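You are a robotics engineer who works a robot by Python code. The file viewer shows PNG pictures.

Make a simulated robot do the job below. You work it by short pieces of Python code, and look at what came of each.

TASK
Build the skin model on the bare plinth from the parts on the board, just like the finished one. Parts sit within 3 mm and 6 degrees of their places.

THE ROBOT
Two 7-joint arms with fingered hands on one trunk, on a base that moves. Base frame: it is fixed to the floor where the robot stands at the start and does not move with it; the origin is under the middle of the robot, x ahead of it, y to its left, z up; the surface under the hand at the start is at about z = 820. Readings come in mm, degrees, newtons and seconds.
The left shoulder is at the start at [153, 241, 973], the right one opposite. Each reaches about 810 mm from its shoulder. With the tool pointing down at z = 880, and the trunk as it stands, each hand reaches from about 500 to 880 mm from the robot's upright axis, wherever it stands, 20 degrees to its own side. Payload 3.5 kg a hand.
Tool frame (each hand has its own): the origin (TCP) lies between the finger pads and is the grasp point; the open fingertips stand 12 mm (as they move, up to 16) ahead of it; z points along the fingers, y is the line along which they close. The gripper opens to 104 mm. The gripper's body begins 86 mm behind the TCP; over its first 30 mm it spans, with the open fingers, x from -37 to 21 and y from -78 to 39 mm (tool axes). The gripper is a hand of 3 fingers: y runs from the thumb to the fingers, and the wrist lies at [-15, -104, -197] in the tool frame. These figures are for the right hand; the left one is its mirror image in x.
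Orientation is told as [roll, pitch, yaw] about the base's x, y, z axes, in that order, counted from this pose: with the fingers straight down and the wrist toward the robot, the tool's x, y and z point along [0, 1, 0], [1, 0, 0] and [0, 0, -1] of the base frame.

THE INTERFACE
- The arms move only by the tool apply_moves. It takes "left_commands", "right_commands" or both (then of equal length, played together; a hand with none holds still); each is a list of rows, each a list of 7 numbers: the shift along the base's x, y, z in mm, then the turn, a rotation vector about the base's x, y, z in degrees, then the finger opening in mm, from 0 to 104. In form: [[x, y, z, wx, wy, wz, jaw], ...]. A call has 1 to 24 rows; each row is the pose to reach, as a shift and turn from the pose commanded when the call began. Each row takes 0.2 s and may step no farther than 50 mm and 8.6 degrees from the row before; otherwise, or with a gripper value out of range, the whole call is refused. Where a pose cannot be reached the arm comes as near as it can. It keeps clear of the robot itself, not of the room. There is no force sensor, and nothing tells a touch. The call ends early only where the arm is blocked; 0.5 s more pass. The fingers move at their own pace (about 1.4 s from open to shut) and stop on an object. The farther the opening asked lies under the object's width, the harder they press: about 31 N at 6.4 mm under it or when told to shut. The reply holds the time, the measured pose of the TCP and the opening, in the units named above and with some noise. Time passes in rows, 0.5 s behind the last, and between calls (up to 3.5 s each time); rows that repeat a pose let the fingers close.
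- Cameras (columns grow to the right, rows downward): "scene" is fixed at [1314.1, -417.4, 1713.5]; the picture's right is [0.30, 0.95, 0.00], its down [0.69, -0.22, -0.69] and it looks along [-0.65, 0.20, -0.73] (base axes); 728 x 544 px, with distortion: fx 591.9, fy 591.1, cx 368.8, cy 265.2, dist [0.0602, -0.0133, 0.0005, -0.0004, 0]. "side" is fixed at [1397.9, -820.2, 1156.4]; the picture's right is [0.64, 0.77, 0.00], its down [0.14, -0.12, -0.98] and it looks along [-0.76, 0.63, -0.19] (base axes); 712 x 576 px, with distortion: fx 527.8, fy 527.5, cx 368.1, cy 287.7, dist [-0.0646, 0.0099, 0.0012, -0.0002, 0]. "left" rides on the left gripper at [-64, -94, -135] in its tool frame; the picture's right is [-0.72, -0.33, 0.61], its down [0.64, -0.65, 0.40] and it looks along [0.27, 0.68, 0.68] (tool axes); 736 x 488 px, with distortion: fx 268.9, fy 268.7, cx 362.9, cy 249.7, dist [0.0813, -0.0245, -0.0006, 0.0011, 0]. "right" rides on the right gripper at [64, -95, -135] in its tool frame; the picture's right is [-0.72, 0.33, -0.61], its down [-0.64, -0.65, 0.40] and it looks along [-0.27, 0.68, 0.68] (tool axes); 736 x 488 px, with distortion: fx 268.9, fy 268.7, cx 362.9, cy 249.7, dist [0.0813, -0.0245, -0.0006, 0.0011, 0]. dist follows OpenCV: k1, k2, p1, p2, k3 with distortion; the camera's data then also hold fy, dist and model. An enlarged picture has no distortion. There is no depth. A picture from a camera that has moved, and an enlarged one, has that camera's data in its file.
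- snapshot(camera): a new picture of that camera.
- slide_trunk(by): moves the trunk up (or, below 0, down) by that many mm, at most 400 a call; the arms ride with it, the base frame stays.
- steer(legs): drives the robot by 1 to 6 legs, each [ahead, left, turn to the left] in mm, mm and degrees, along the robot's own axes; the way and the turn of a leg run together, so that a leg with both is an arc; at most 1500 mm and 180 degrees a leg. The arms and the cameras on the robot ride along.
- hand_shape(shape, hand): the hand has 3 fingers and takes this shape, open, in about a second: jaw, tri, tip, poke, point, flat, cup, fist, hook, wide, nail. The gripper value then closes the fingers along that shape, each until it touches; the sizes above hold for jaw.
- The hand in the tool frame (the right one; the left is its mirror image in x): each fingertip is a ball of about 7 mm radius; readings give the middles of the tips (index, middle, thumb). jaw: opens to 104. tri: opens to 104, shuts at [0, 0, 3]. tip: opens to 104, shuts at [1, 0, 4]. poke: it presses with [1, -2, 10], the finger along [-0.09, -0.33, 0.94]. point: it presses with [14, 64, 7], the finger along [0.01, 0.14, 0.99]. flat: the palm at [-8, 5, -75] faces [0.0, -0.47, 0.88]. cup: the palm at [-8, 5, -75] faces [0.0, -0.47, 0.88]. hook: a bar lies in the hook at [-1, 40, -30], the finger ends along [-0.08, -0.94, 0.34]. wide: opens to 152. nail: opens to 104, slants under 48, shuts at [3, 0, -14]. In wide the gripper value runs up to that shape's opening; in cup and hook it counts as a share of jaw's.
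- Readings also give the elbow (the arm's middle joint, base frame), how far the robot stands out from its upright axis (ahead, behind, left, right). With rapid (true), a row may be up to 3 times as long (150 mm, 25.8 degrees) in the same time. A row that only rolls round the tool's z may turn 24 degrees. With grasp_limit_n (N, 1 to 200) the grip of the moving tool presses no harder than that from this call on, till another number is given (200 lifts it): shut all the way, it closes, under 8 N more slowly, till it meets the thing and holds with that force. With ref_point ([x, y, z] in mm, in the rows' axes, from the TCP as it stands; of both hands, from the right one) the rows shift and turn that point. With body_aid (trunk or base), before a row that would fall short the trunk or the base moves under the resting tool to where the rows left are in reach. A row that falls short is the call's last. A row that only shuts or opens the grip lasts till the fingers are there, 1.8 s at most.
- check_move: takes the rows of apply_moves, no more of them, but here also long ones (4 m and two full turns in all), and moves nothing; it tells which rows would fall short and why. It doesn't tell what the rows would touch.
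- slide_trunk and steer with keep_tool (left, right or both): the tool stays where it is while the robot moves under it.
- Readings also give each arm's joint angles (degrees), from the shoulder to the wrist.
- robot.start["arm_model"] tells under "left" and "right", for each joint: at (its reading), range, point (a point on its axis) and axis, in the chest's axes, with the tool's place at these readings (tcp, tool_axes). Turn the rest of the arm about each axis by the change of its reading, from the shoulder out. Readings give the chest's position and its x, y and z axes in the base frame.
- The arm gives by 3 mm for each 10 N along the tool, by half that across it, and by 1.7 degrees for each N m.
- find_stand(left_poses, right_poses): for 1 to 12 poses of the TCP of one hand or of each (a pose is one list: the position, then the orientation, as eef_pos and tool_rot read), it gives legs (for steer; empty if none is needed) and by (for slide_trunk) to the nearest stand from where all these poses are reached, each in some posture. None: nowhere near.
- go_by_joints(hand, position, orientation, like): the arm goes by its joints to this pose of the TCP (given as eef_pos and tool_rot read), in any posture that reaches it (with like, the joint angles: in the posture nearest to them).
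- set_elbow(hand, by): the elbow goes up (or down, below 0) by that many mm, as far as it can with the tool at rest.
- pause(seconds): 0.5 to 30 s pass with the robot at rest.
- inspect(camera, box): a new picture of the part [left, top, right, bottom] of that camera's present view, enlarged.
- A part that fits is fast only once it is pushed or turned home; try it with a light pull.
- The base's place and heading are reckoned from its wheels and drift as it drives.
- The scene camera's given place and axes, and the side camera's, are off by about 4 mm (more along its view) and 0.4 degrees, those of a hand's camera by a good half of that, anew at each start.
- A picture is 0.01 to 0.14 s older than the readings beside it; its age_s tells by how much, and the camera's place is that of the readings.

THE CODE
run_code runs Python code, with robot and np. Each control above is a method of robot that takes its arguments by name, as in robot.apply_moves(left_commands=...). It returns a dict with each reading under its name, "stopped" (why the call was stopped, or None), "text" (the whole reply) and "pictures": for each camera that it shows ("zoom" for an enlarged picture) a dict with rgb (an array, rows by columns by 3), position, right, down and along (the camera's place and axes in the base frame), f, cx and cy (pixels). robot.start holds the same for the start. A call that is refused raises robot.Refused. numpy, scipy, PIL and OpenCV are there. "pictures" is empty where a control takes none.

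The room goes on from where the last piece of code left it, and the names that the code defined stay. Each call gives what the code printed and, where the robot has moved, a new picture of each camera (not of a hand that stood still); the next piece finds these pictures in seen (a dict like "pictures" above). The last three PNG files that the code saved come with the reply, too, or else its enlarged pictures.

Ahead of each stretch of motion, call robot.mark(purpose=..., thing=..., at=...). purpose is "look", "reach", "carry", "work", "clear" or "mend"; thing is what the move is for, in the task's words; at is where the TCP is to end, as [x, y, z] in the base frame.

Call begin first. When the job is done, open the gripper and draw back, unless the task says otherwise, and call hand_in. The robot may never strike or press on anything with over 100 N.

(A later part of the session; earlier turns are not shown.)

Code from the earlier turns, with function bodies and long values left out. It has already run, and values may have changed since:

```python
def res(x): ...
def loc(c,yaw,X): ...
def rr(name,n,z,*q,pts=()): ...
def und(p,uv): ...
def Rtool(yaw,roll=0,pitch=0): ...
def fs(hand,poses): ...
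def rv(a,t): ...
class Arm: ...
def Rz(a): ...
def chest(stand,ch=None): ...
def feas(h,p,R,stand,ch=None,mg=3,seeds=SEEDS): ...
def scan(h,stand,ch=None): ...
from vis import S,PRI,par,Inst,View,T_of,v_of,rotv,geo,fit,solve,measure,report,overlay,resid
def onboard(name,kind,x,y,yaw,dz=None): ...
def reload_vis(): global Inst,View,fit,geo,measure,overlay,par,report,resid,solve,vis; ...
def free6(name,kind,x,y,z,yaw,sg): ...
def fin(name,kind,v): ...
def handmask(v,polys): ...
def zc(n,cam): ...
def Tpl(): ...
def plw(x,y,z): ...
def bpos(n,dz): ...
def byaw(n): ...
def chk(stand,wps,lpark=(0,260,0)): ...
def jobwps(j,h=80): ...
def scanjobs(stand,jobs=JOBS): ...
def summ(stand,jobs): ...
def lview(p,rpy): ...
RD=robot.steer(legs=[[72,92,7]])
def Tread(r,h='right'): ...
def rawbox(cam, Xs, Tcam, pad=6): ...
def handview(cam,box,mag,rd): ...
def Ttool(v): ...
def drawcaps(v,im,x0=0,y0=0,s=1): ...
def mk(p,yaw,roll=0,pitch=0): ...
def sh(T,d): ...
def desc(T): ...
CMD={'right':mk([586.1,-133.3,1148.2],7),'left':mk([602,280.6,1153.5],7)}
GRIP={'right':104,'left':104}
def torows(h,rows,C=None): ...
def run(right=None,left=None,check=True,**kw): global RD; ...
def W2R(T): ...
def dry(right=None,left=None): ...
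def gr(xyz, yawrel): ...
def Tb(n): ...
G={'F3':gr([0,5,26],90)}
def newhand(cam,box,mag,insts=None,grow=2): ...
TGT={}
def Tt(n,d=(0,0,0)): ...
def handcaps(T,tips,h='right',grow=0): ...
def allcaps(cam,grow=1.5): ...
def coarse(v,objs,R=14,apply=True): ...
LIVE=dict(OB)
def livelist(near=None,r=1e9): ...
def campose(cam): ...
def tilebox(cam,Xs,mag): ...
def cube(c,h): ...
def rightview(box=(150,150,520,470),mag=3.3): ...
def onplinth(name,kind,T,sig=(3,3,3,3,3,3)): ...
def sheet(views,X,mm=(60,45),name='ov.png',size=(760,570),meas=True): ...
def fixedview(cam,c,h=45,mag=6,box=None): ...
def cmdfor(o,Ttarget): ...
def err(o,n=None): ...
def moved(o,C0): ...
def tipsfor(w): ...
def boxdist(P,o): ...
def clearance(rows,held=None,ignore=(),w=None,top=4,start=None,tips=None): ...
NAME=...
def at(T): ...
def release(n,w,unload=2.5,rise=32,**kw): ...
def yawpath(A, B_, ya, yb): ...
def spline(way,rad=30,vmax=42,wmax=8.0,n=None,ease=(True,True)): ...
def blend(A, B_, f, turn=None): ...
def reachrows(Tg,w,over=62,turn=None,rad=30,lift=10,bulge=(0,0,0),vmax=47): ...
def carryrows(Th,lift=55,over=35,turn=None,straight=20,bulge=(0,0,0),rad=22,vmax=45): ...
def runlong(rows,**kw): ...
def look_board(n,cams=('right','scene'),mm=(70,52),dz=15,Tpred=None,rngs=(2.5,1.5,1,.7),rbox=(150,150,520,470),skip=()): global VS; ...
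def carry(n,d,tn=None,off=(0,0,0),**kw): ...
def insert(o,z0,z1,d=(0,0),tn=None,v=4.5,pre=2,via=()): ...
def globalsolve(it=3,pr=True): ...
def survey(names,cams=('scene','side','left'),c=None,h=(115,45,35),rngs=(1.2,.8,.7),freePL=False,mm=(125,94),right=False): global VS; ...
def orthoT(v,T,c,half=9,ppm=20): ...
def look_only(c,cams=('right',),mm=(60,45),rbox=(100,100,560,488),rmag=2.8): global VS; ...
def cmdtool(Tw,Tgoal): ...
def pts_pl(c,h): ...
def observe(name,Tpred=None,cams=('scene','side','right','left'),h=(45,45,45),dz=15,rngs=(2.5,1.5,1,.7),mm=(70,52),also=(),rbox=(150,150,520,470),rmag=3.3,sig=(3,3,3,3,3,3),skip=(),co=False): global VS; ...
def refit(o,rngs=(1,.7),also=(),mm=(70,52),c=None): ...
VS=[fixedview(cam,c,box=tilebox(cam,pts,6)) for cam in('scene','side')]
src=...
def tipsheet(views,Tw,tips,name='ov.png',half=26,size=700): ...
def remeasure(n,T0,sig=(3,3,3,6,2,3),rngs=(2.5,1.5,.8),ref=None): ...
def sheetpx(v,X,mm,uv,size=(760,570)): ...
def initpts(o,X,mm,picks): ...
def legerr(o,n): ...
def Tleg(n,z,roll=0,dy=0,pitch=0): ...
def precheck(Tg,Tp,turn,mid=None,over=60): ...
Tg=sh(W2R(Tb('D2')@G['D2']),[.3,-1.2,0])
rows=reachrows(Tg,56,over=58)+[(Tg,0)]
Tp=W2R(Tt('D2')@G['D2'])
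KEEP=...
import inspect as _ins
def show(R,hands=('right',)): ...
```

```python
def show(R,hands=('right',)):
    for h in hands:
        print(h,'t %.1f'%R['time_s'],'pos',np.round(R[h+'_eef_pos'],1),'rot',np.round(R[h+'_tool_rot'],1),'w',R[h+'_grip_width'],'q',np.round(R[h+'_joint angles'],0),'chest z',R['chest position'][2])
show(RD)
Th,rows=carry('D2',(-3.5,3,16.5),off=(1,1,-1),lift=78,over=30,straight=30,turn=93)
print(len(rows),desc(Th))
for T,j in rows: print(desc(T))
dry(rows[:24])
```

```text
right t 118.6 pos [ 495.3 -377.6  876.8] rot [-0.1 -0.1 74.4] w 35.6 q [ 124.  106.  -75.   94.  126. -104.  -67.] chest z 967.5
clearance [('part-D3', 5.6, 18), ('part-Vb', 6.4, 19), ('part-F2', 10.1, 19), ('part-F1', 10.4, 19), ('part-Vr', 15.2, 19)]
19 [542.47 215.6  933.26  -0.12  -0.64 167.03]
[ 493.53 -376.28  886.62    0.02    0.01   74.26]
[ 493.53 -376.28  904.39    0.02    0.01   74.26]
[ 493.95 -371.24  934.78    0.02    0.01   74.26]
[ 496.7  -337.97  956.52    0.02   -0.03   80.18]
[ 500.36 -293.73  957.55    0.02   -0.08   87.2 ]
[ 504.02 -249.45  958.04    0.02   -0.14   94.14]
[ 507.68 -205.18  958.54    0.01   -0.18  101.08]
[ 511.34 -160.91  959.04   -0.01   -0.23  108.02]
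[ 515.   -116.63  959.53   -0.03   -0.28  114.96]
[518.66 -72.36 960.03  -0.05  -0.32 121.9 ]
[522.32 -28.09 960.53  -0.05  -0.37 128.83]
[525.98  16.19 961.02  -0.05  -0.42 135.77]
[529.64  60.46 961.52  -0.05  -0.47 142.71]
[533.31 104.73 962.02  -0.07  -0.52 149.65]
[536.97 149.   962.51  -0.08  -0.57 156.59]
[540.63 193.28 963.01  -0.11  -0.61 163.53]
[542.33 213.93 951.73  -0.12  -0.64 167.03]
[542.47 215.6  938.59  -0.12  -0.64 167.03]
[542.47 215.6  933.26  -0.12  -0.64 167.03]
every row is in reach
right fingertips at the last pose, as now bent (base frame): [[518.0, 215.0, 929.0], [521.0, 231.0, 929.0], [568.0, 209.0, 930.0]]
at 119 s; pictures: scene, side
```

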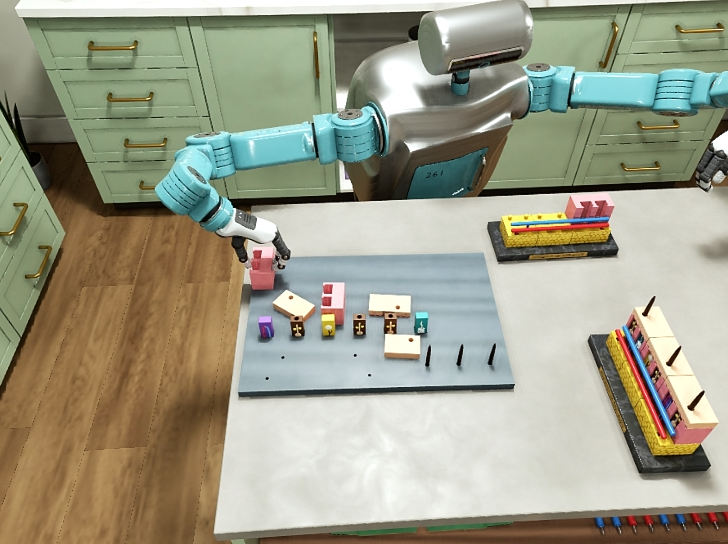

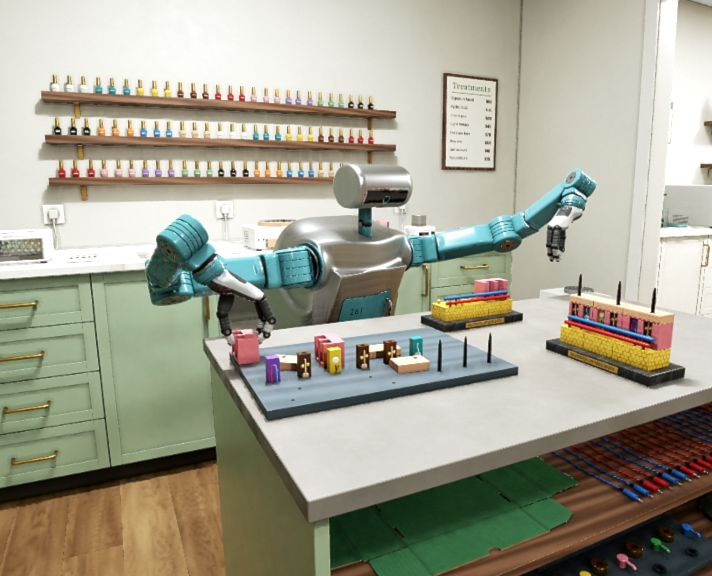

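```python
runlong(rows)
o=observe('D2',Tpred=Tt('D2',(-3.5,3,16.5)),dz=20)
```

```text
cmd [542.47 215.6  933.26  -0.12  -0.64 167.03] rows 19
right t 122.9 pos [541.9 216.8 932.1] rot [ -0.1  -0.5 167.1] w 33.5 q [ 131.   -5.  -86.   54.  142. -105.  -89.] chest z 971.6
sc167 F1:49/0.06 F2:16/0.07 F3:24/0.09 D2:67/0.08 D3:44/0.09 Vb:52/0.06 Vr:50/0.09 PL:2/0.12
si168 F1:53/0.15 F2:22/0.11 F3:30/0.13 D2:52/0.18 D3:48/0.14 Vb:50/0.07 Vr:52/0.11 PL:32/0.23 BD:7/0.37
r169 F1:36/0.08 F2:16/0.10 F3:20/0.08 D2:51/0.09 D3:25/0.09 Vb:51/0.09 Vr:49/0.08 PL:32/0.10
l170 F1:9/0.03 F2:7/0.04 F3:9/0.08 D2:51/0.10 D3:52/0.06 Vr:3/0.09 PL:35/0.05 BD:18/0.06
D2 err [-4.96  5.3  17.13 -0.56  0.78 -0.48] sd [0.04 0.04 0.03 0.06 0.04 0.04]
tool-cmd [-1.78 -0.09  0.12  0.11  0.19  0.01] tool in part [-0.12  1.78 38.99 -0.8  -1.02 90.35]
at 123 s; pictures: scene, right, side, ov.png
```

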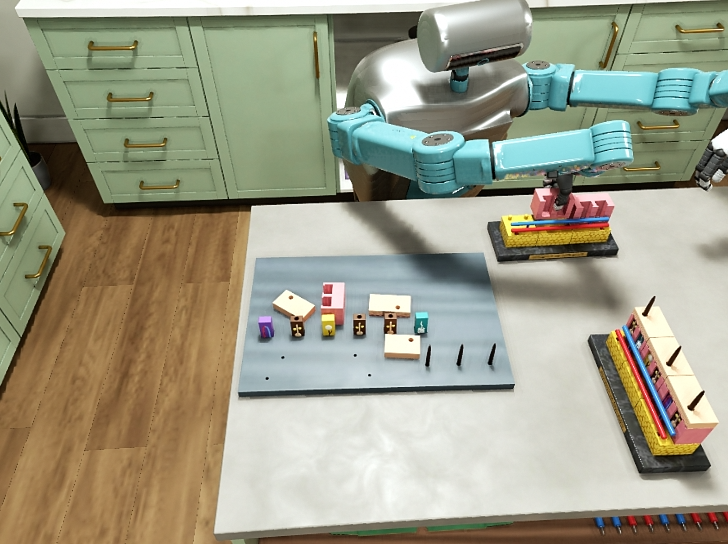

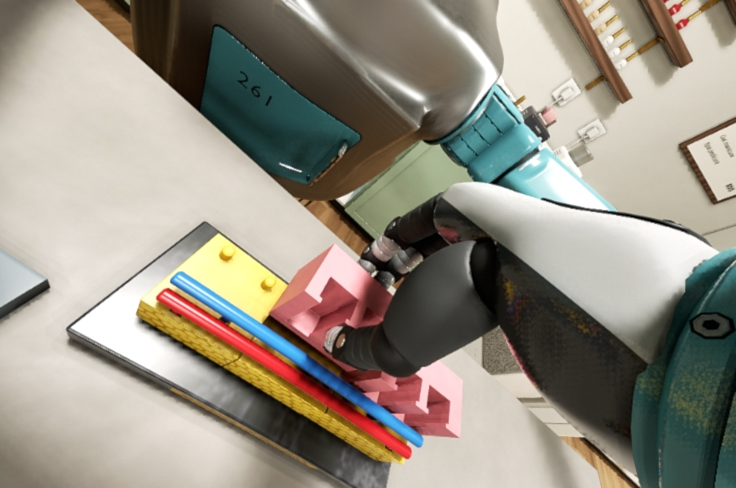

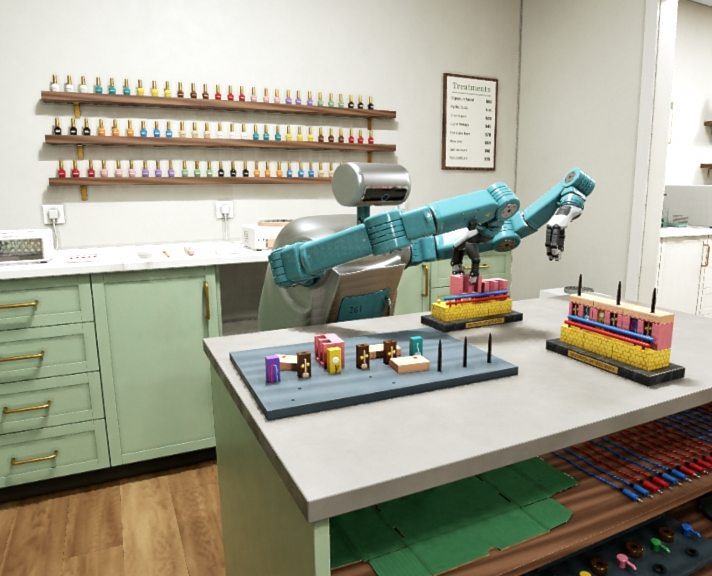

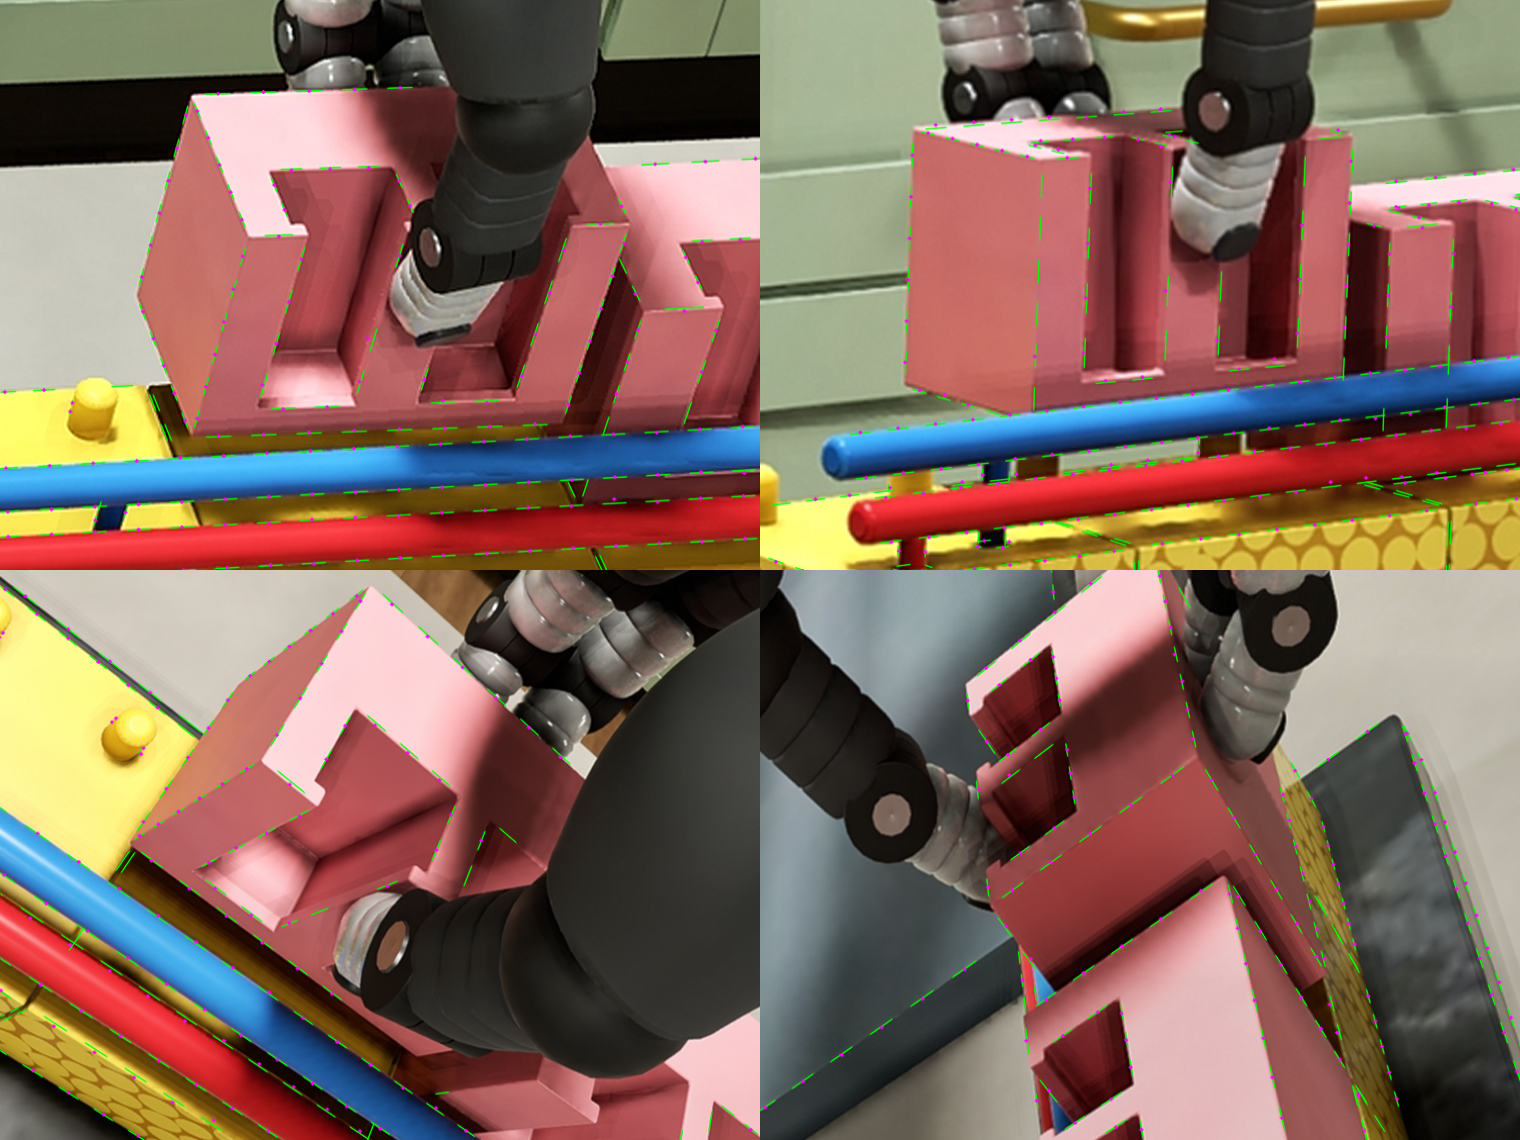

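```python
print('D3',err(LIVE['D3']), S['dL'])
Ta=cmdfor(o,Tt('D2',(-0.6,0.2,12.0))); C0=CMD['right'].copy()
run([(blend(C0,Ta,.65),0),(Ta,0)])
o=observe('D2',Tpred=moved(o,C0),dz=20)
```

```text
D3 [ 0.46 -0.08 -0.11 -0.3   0.01  0.16] [61.89 69.78 77.73]
cmd [548.67 218.12 928.14  -0.9   -1.2  167.52] rows 2
right t 123.5 pos [547.6 218.  928. ] rot [ -0.8  -1.3 167.6] w 33.5 q [ 130.   -6.  -85.   52.  142. -106.  -91.] chest z 970.4
sc172 F1:49/0.10 F2:16/0.09 F3:24/0.10 D2:42/0.07 D3:39/0.16 Vb:52/0.06 Vr:50/0.11 PL:2/0.11
si173 F1:52/0.14 F2:21/0.05 F3:30/0.12 D2:44/0.14 D3:41/0.11 Vb:50/0.13 Vr:52/0.09 PL:31/0.29 BD:8/0.31
r174 F1:36/0.05 F2:16/0.13 F3:20/0.08 D2:42/0.04 D3:21/0.08 Vb:46/0.10 Vr:49/0.06 PL:29/0.07
l175 F1:12/0.05 F2:12/0.12 F3:11/0.07 D2:43/0.05 D3:46/0.05 Vr:3/0.39 PL:36/0.03 BD:14/0.05
D2 err [-0.08  0.22 11.75  0.44 -0.08 -0.04] sd [0.04 0.05 0.03 0.07 0.04 0.04]
tool-cmd [-1.52  0.23  0.15  0.07 -0.13  0.03] tool in part [-0.2   1.88 39.25 -0.76 -0.9  90.41]
at 124 s; pictures: scene, right, side, ov.png
```

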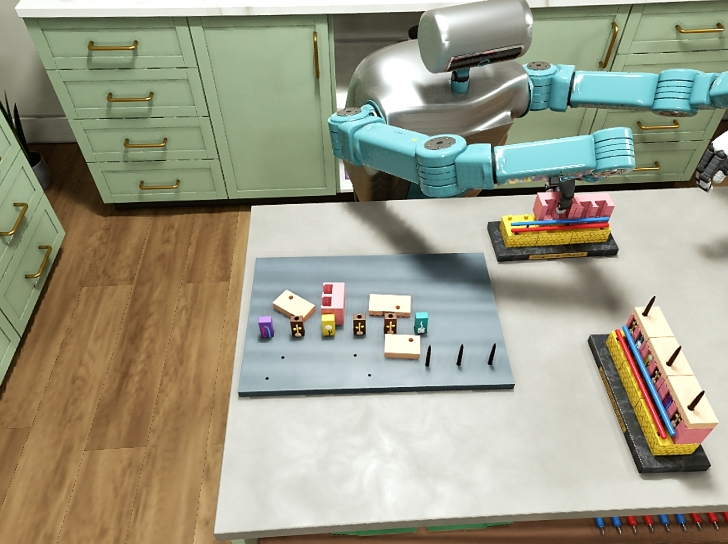

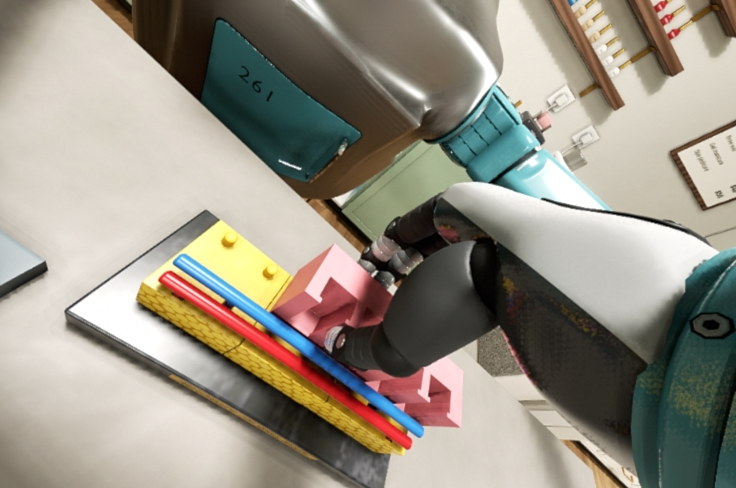

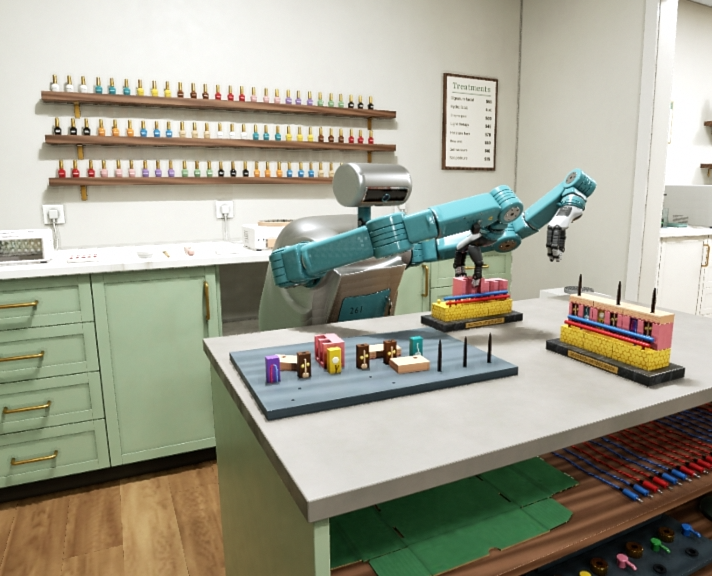

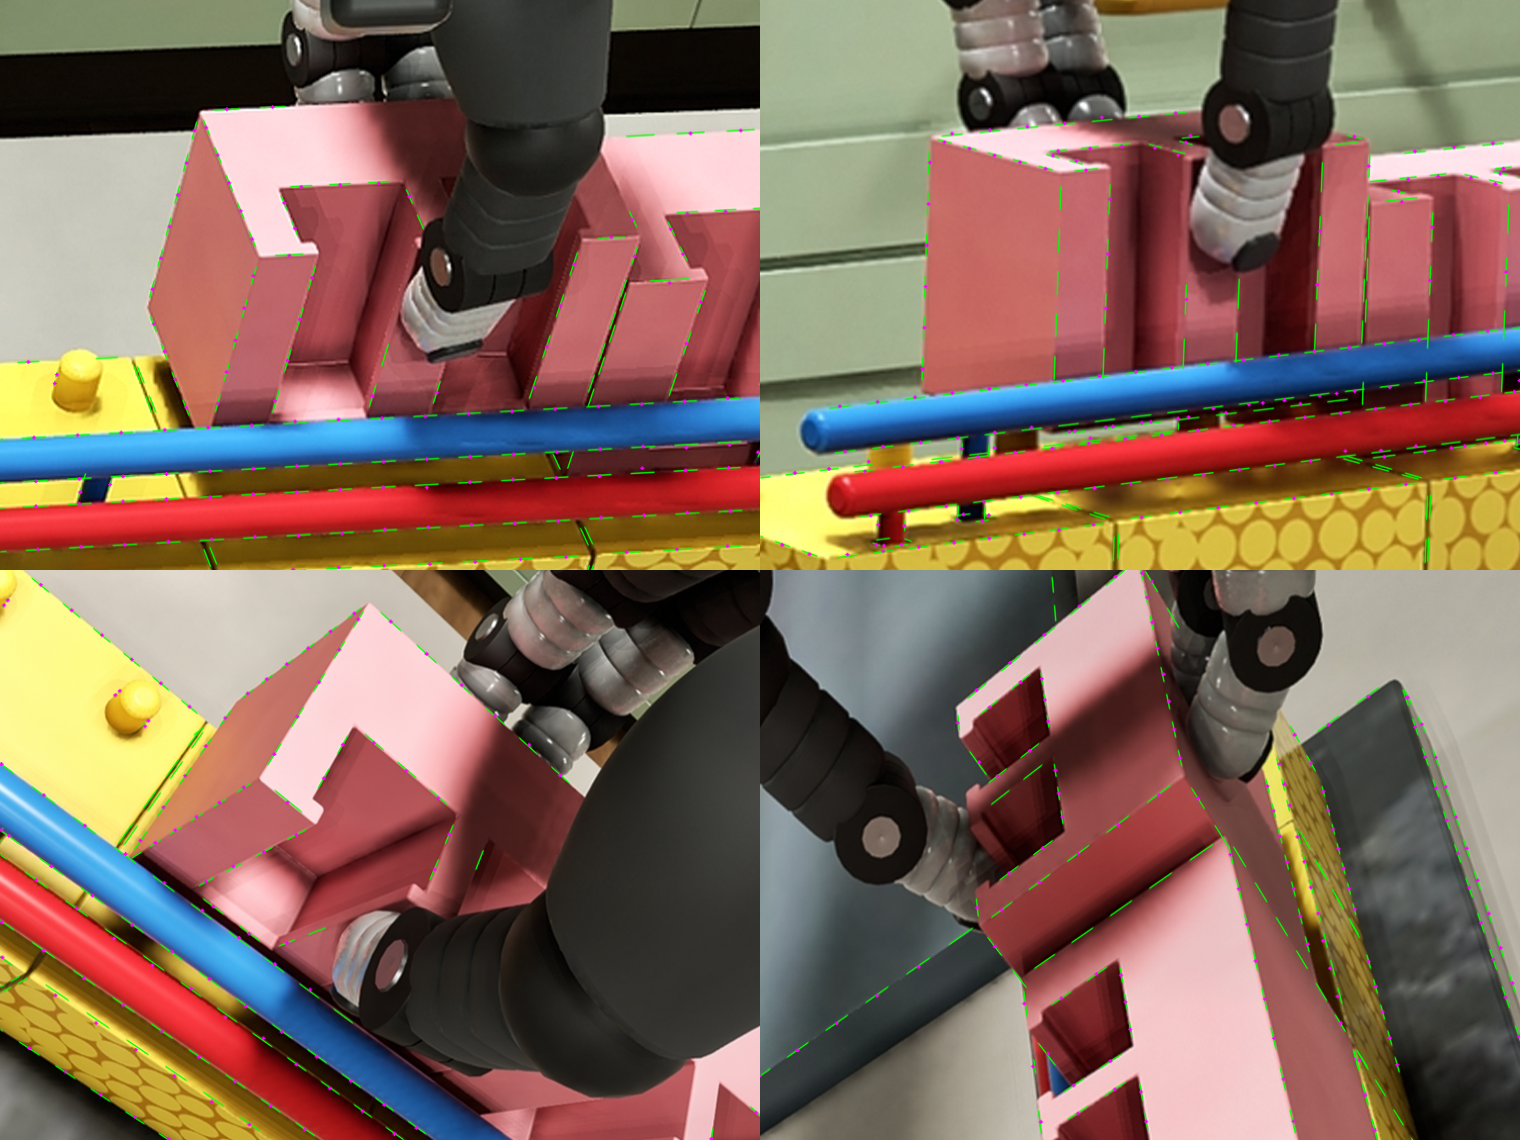

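```python
C0=CMD['right'].copy()
Tz=sh(C0,[0,0,-13.2])
run(spline([(C0,0),(Tz,0)],vmax=4.5))
o=observe('D2',Tpred=Tt('D2',(0,0,0.2)),dz=20)
```

```text
cmd [548.67 218.12 914.94  -0.9   -1.2  167.52] rows 5
right t 124.8 pos [548.7 216.8 916.4] rot [ -0.9  -1.3 167.5] w 33.5 q [ 129.   -5.  -86.   54.  141. -104.  -91.] chest z 970.5
sc177 F1:49/0.10 F2:16/0.05 F3:24/0.08 D2:32/0.08 D3:43/0.16 Vb:51/0.06 Vr:50/0.08 PL:6/0.13
si178 F1:53/0.15 F2:16/0.10 F3:30/0.14 D2:42/0.16 D3:48/0.17 Vb:50/0.10 Vr:52/0.08 PL:31/0.22 BD:10/0.29
r179 F1:36/0.03 F2:16/0.11 F3:20/0.08 D2:36/0.05 D3:22/0.09 Vb:38/0.07 Vr:47/0.07 PL:28/0.06
l180 F1:7/0.01 F2:12/0.16 F3:13/0.05 D2:38/0.08 D3:54/0.05 Vr:6/0.32 PL:36/0.03 BD:15/0.07
D2 err [-0.59 -0.17 -0.16 -0.03 -0.01 -0.01] sd [0.04 0.06 0.03 0.07 0.04 0.05]
tool-cmd [-1.44 -0.29  0.95  0.03 -0.1  -0.03] tool in part [-0.22  1.77 38.77 -0.87 -1.34 90.32]
at 125 s; pictures: scene, right, side, ov.png
```

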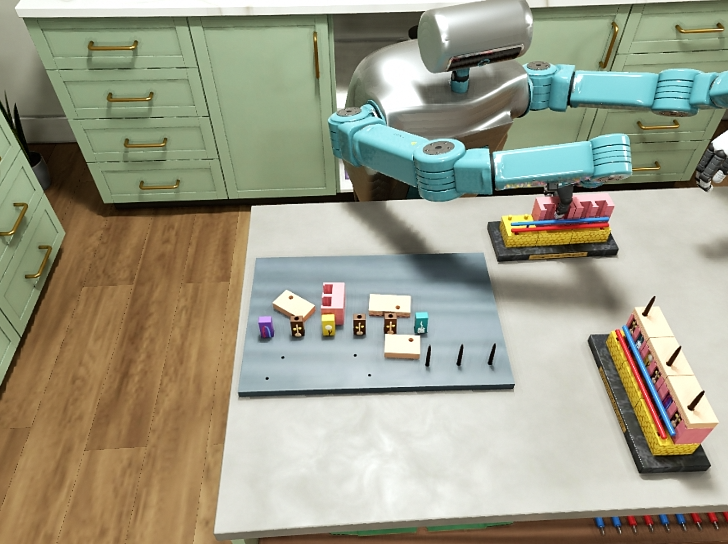

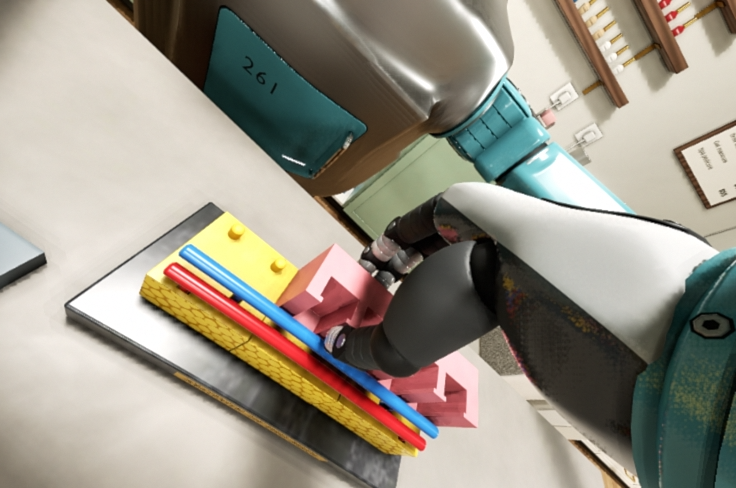

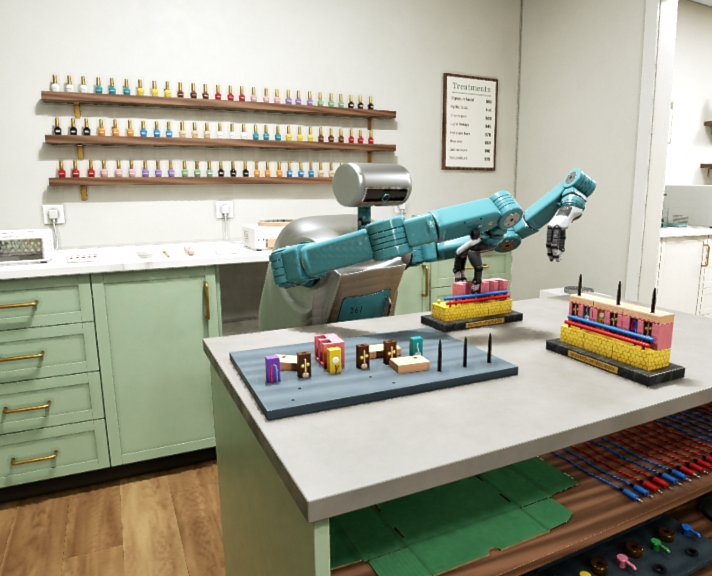

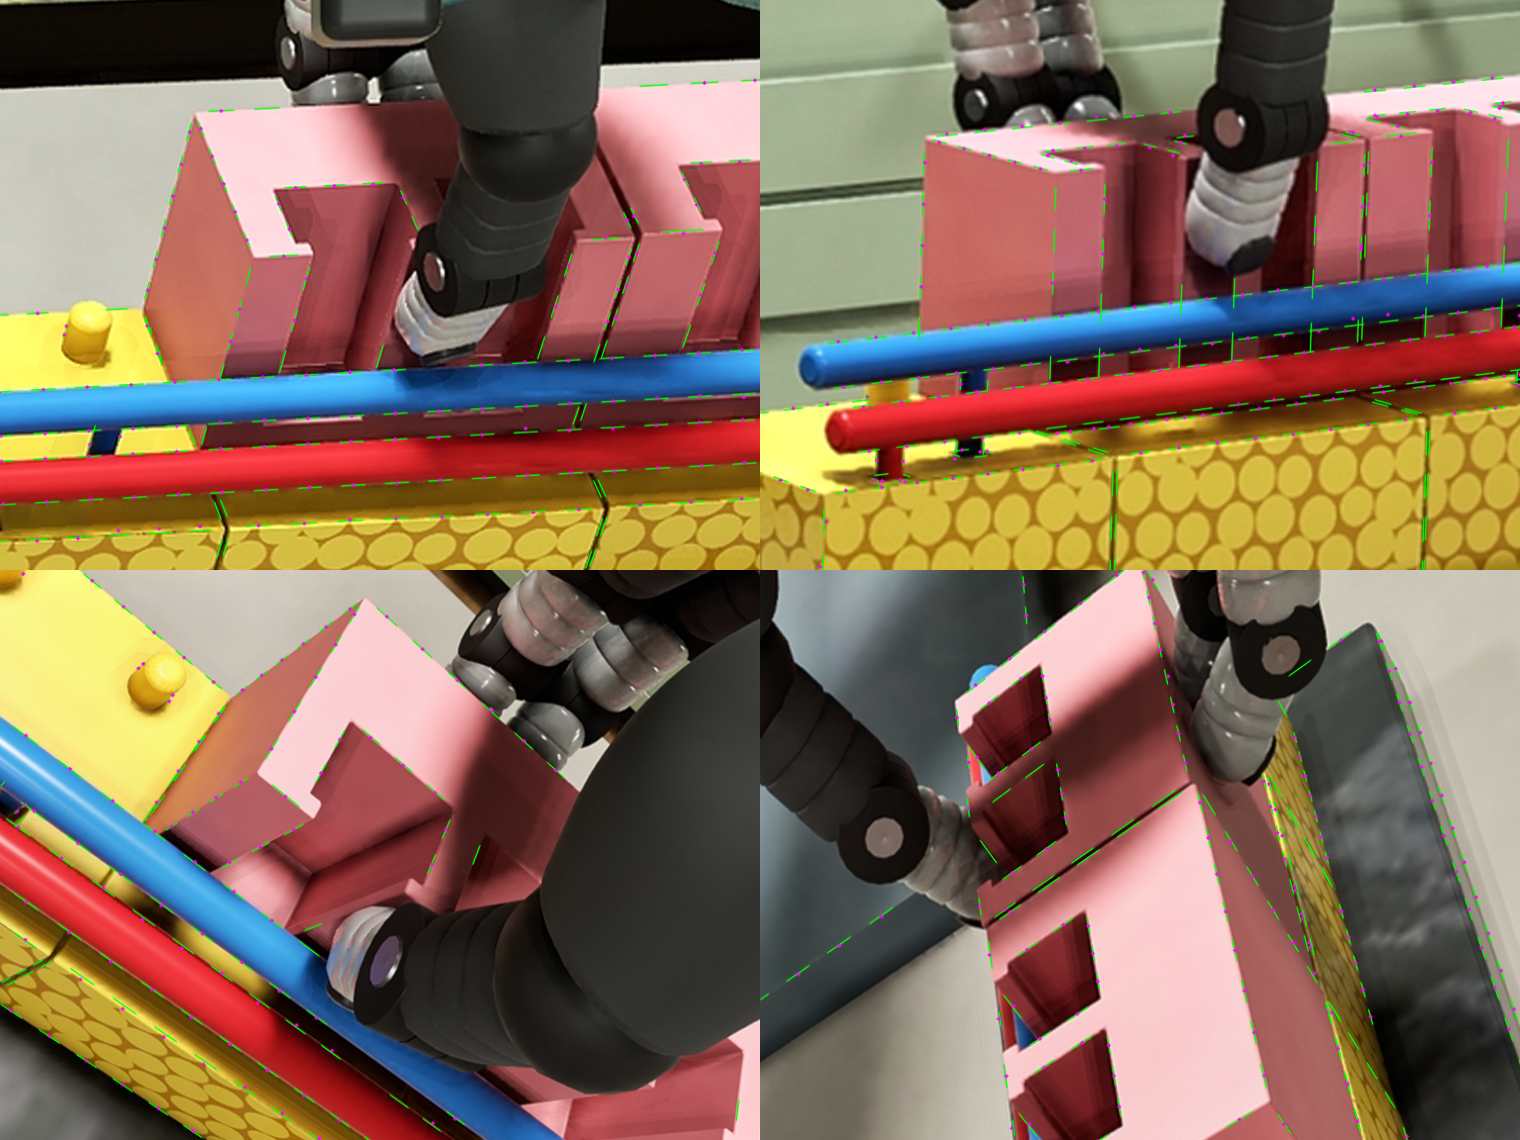

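```python
Tg=W2R(Tb('D1')@gr([0,1.0,42],180)); Tp=W2R(Tt('D1')@gr([0,1.0,42],180))
print(desc(Tg),desc(Tp))
C=CMD['right'].copy(); g0=GRIP['right']
CMD['right']=sh(C,[0,0,34.5]); GRIP['right']=56
rows=reachrows(Tg,60,over=50,turn=desc(Tg)[5]-desc(C)[5]); clearance(rows,top=6); print(len(rows))
CMD['right']=C; GRIP['right']=g0
precheck(Tg,Tp,desc(Tp)[5]-desc(Tg)[5],mid=blend(sh(C,[0,0,50]),sh(Tg,[0,0,50]),.5),over=50)
for T,j in rows: print(desc(T),round(j))
```

```text
[ 620.63 -268.06  879.57    0.02    0.01   71.58] [532.93 153.67 919.3    0.02   0.01 167.18]
clearance [('hand-D1', 8.2, 17), ('hand-E2', 15.8, 17), ('hand-Ib', 20.4, 17), ('hand-D2', 20.8, 1), ('hand-E3', 28.5, 17), ('hand-BD', 30.8, 17)]
17
every row is in reach
[550.01 209.08 957.48  -0.87  -1.18 165.21] 56
[555.02 175.21 956.8   -0.79  -1.11 159.05] 57
[561.1  134.11 954.28  -0.7   -1.02 150.94] 58
[566.83  95.41 951.9   -0.62  -0.91 142.83] 59
[572.58  56.54 949.51  -0.56  -0.8  134.72] 59
[578.56  16.13 947.03  -0.49  -0.7  126.61] 60
[584.77 -25.82 944.45  -0.38  -0.63 118.5 ] 60
[591.21 -69.31 941.78  -0.28  -0.54 110.39] 60
[ 597.59 -112.44  939.13   -0.18   -0.45  102.29] 60
[ 603.68 -153.53  936.61   -0.11   -0.34   94.18] 60
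[ 609.76 -194.63  934.08   -0.05   -0.22   86.07] 60
[ 615.84 -235.73  931.56   -0.01   -0.09   77.96] 60
[ 619.35 -259.39  923.79    0.01   -0.     72.28] 60
[ 620.56 -267.58  906.77    0.02    0.01   71.58] 60
[ 620.63 -268.06  892.28    0.02    0.01   71.58] 60
[ 620.63 -268.06  883.2     0.02    0.01   71.58] 60
[ 620.63 -268.06  879.57    0.02    0.01   71.58] 60
at 125 s; pictures: scene, side
```

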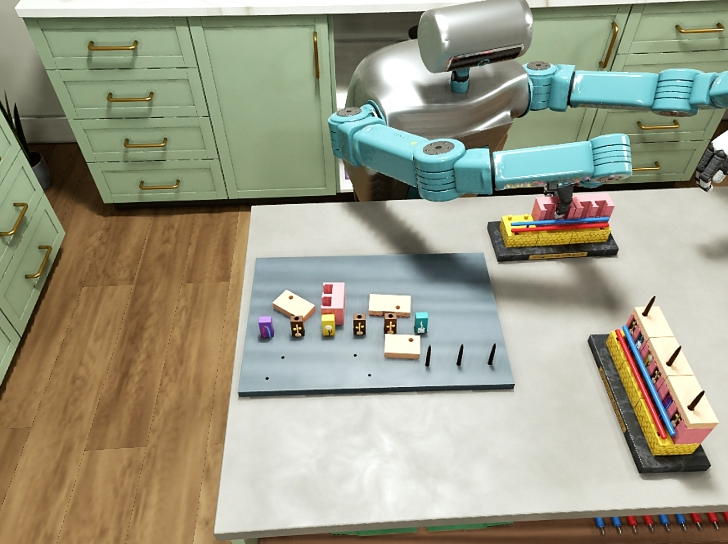

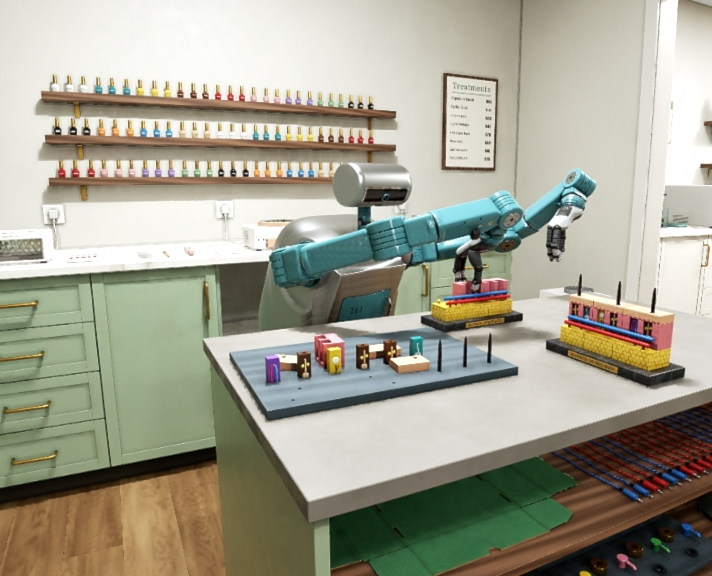

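```python
release('D2',56)
robot.mark(purpose='reach',thing=NAME['D1'],at=at(Tg))
rows=reachrows(Tg,60,over=50,turn=desc(Tg)[5]-desc(CMD['right'])[5])
run(rows+[(Tg,0)],grasp_limit_n=18)
G['D1']=look_board('D1')
```

```text
cmd [548.67 218.12 949.44  -0.9   -1.2  167.52] rows 4
right t 127.1 pos [549.5 219.  949.9] rot [ -0.8  -1.3 167.5] w 55.2 q [ 132.   -8.  -83.   47.  141. -109.  -90.] chest z 970.4
cmd [ 620.63 -268.06  879.57    0.02    0.01   71.58] rows 18
right t 132.4 pos [ 620.6 -266.3  880.1] rot [ 0.   0.2 71.5] w 34.8 q [129.  84. -87.  93. 122. -87. -51.] chest z 972.7
r182 D1:51/0.04 E2:38/0.05 E3:41/0.07 Ia:16/0.06 BD:10/0.06
sc183 D1:54/0.08 E1:11/0.03 E2:41/0.05 E3:18/0.02 Ia:35/0.06 Iy:25/0.14 Ib:35/0.18 Ic:26/0.11
D1 moved [ 0.1   0.55  0.03  0.04  0.04 -0.83]
tool-cmd [-1.29  2.2   0.57  0.17  0.2  -0.15] tool in part [-2.08  2.13 42.54  0.14  0.24 90.68]
at 132 s; pictures: scene, right, side, ov.png
```

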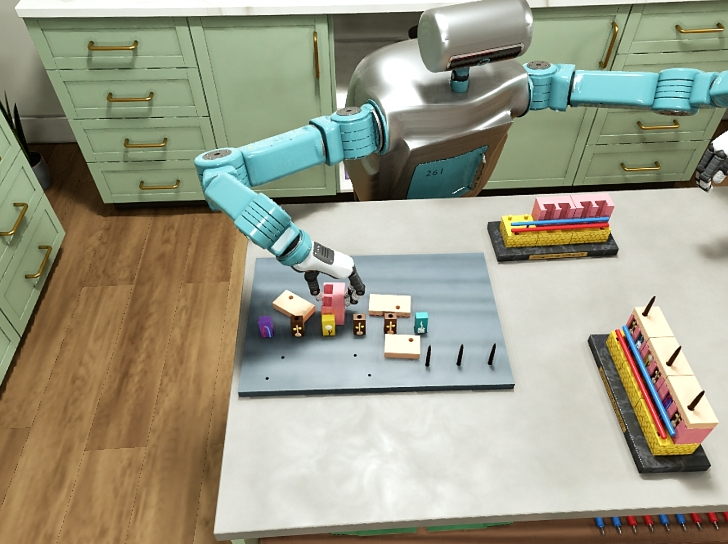

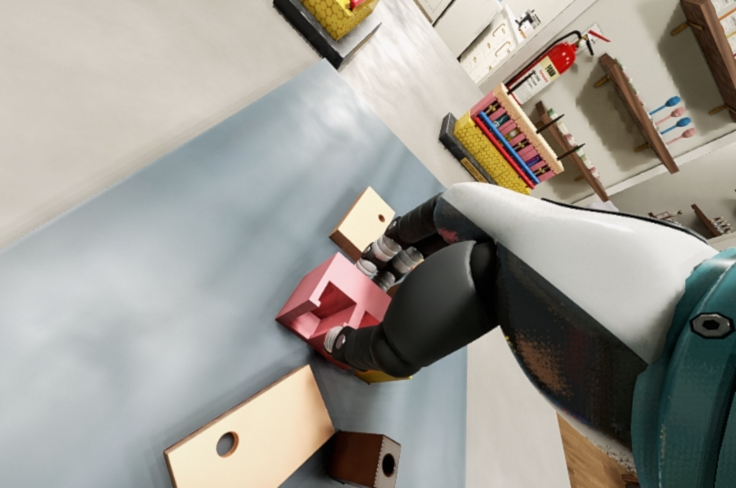

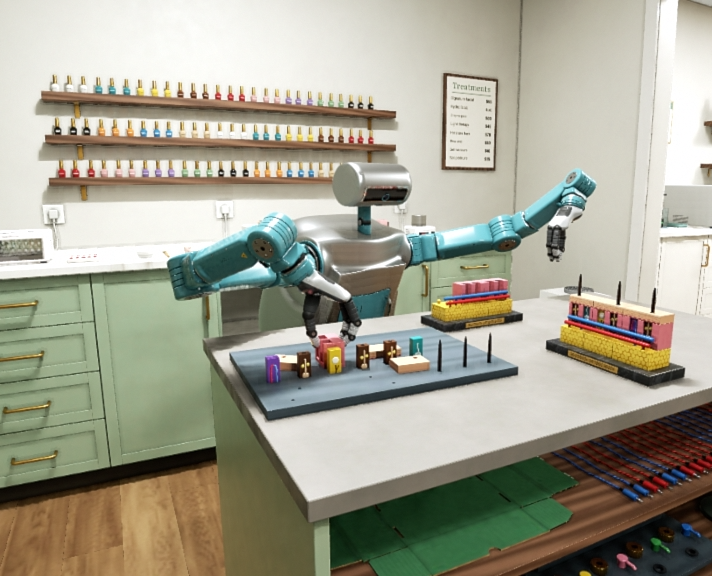

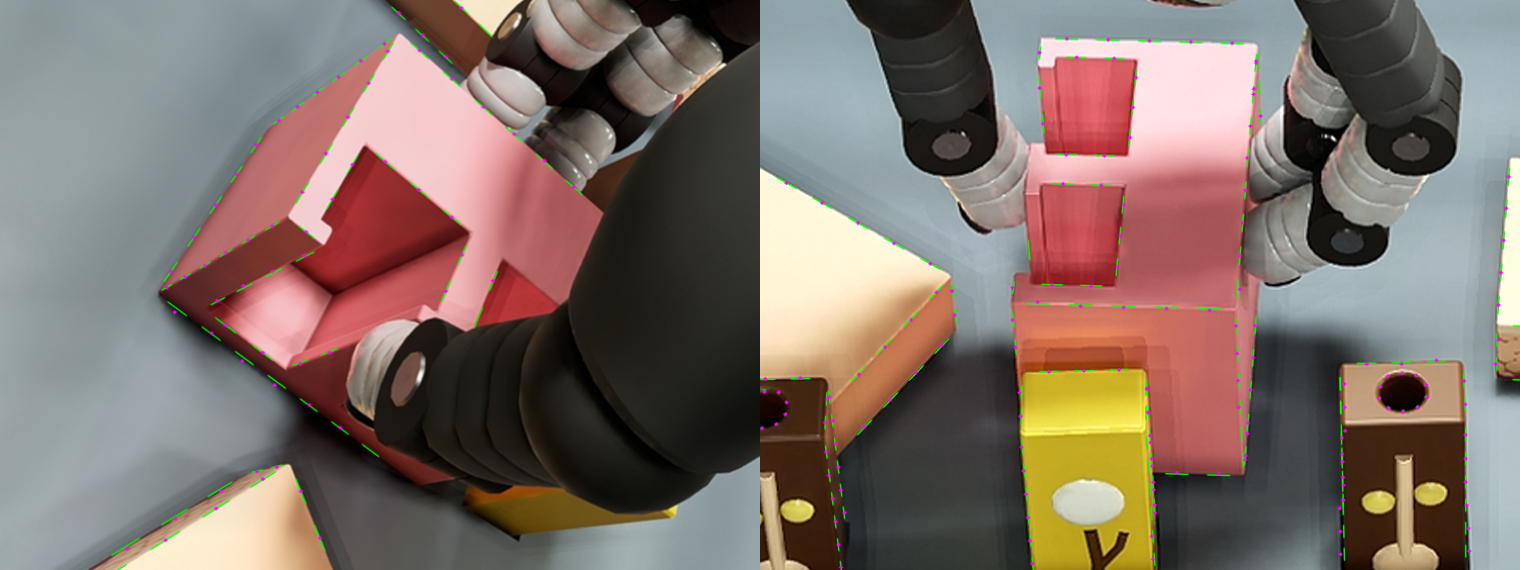

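```python
Th,rows=carry('D1',(-3,2.5,15.5),off=(-1.5,0,0),lift=70,over=28,straight=30,turn=95.5)
print(len(rows),desc(Th))
cl=clearance(rows,held=('D1',G['D1']),w=RD['right_grip_width'],tips=RD['right_fingertips'],top=8)
if cl[0][1][0]>2:
    runlong(rows)
    o=observe('D1',Tpred=Tt('D1',(-3,2.5,15.5)),dz=20)
```

```text
clearance [('part-D2', 2.8, 18), ('part-Vb', 4.2, 18), ('part-Iy', 8.1, 2), ('part-F1', 10.1, 18), ('part-BD', 12.5, 2)]
18 [529.77 149.52 935.33   0.15   0.25 167.86]
clearance [('part-D2', 2.8, 18), ('part-Vb', 4.2, 18), ('part-Iy', 8.1, 2), ('part-F1', 10.1, 18), ('part-BD', 12.5, 2), ('part-Vr', 12.5, 18), ('part-E2', 14.3, 2), ('part-F2', 15.4, 18)]
cmd [529.77 149.52 935.33   0.15   0.25 167.86] rows 18
right t 136.6 pos [531.4 148.6 936.3] rot [  0.    0.1 167.9] w 34.2 q [ 131.    9.  -82.   74.  143. -103.  -83.] chest z 967.0
sc185 F1:41/0.11 F2:16/0.08 F3:5/0.03 D1:53/0.10 D2:39/0.03 D3:12/0.15 Vb:38/0.04 Vr:37/0.09 PL:11/0.77
si186 F1:53/0.16 F2:16/0.11 F3:15/0.11 D1:58/0.10 D2:41/0.16 D3:45/0.16 Vb:48/0.11 Vr:46/0.06 PL:21/0.26 BD:12/0.34
r187 F1:37/0.05 F2:16/0.24 F3:5/0.04 D1:48/0.07 D2:16/0.08 D3:42/0.12 Vb:44/0.12 Vr:39/0.03 PL:44/0.05 BD:1/0.39
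l188 F1:19/0.04 F2:12/0.15 F3:1/0.06 D1:51/0.07 D2:47/0.09 D3:19/0.06 Vr:2/0.33 PL:26/0.04 BD:20/0.04
D1 err [-2.44  1.03 15.85 -0.04  0.53  1.11] sd [0.04 0.04 0.03 0.05 0.04 0.04]
tool-cmd [ 0.25  0.11  0.65 -0.05 -0.14 -0.01] tool in part [-2.51  1.94 42.82 -0.45  0.07 89.55]
at 137 s; pictures: scene, right, side, ov.png
```

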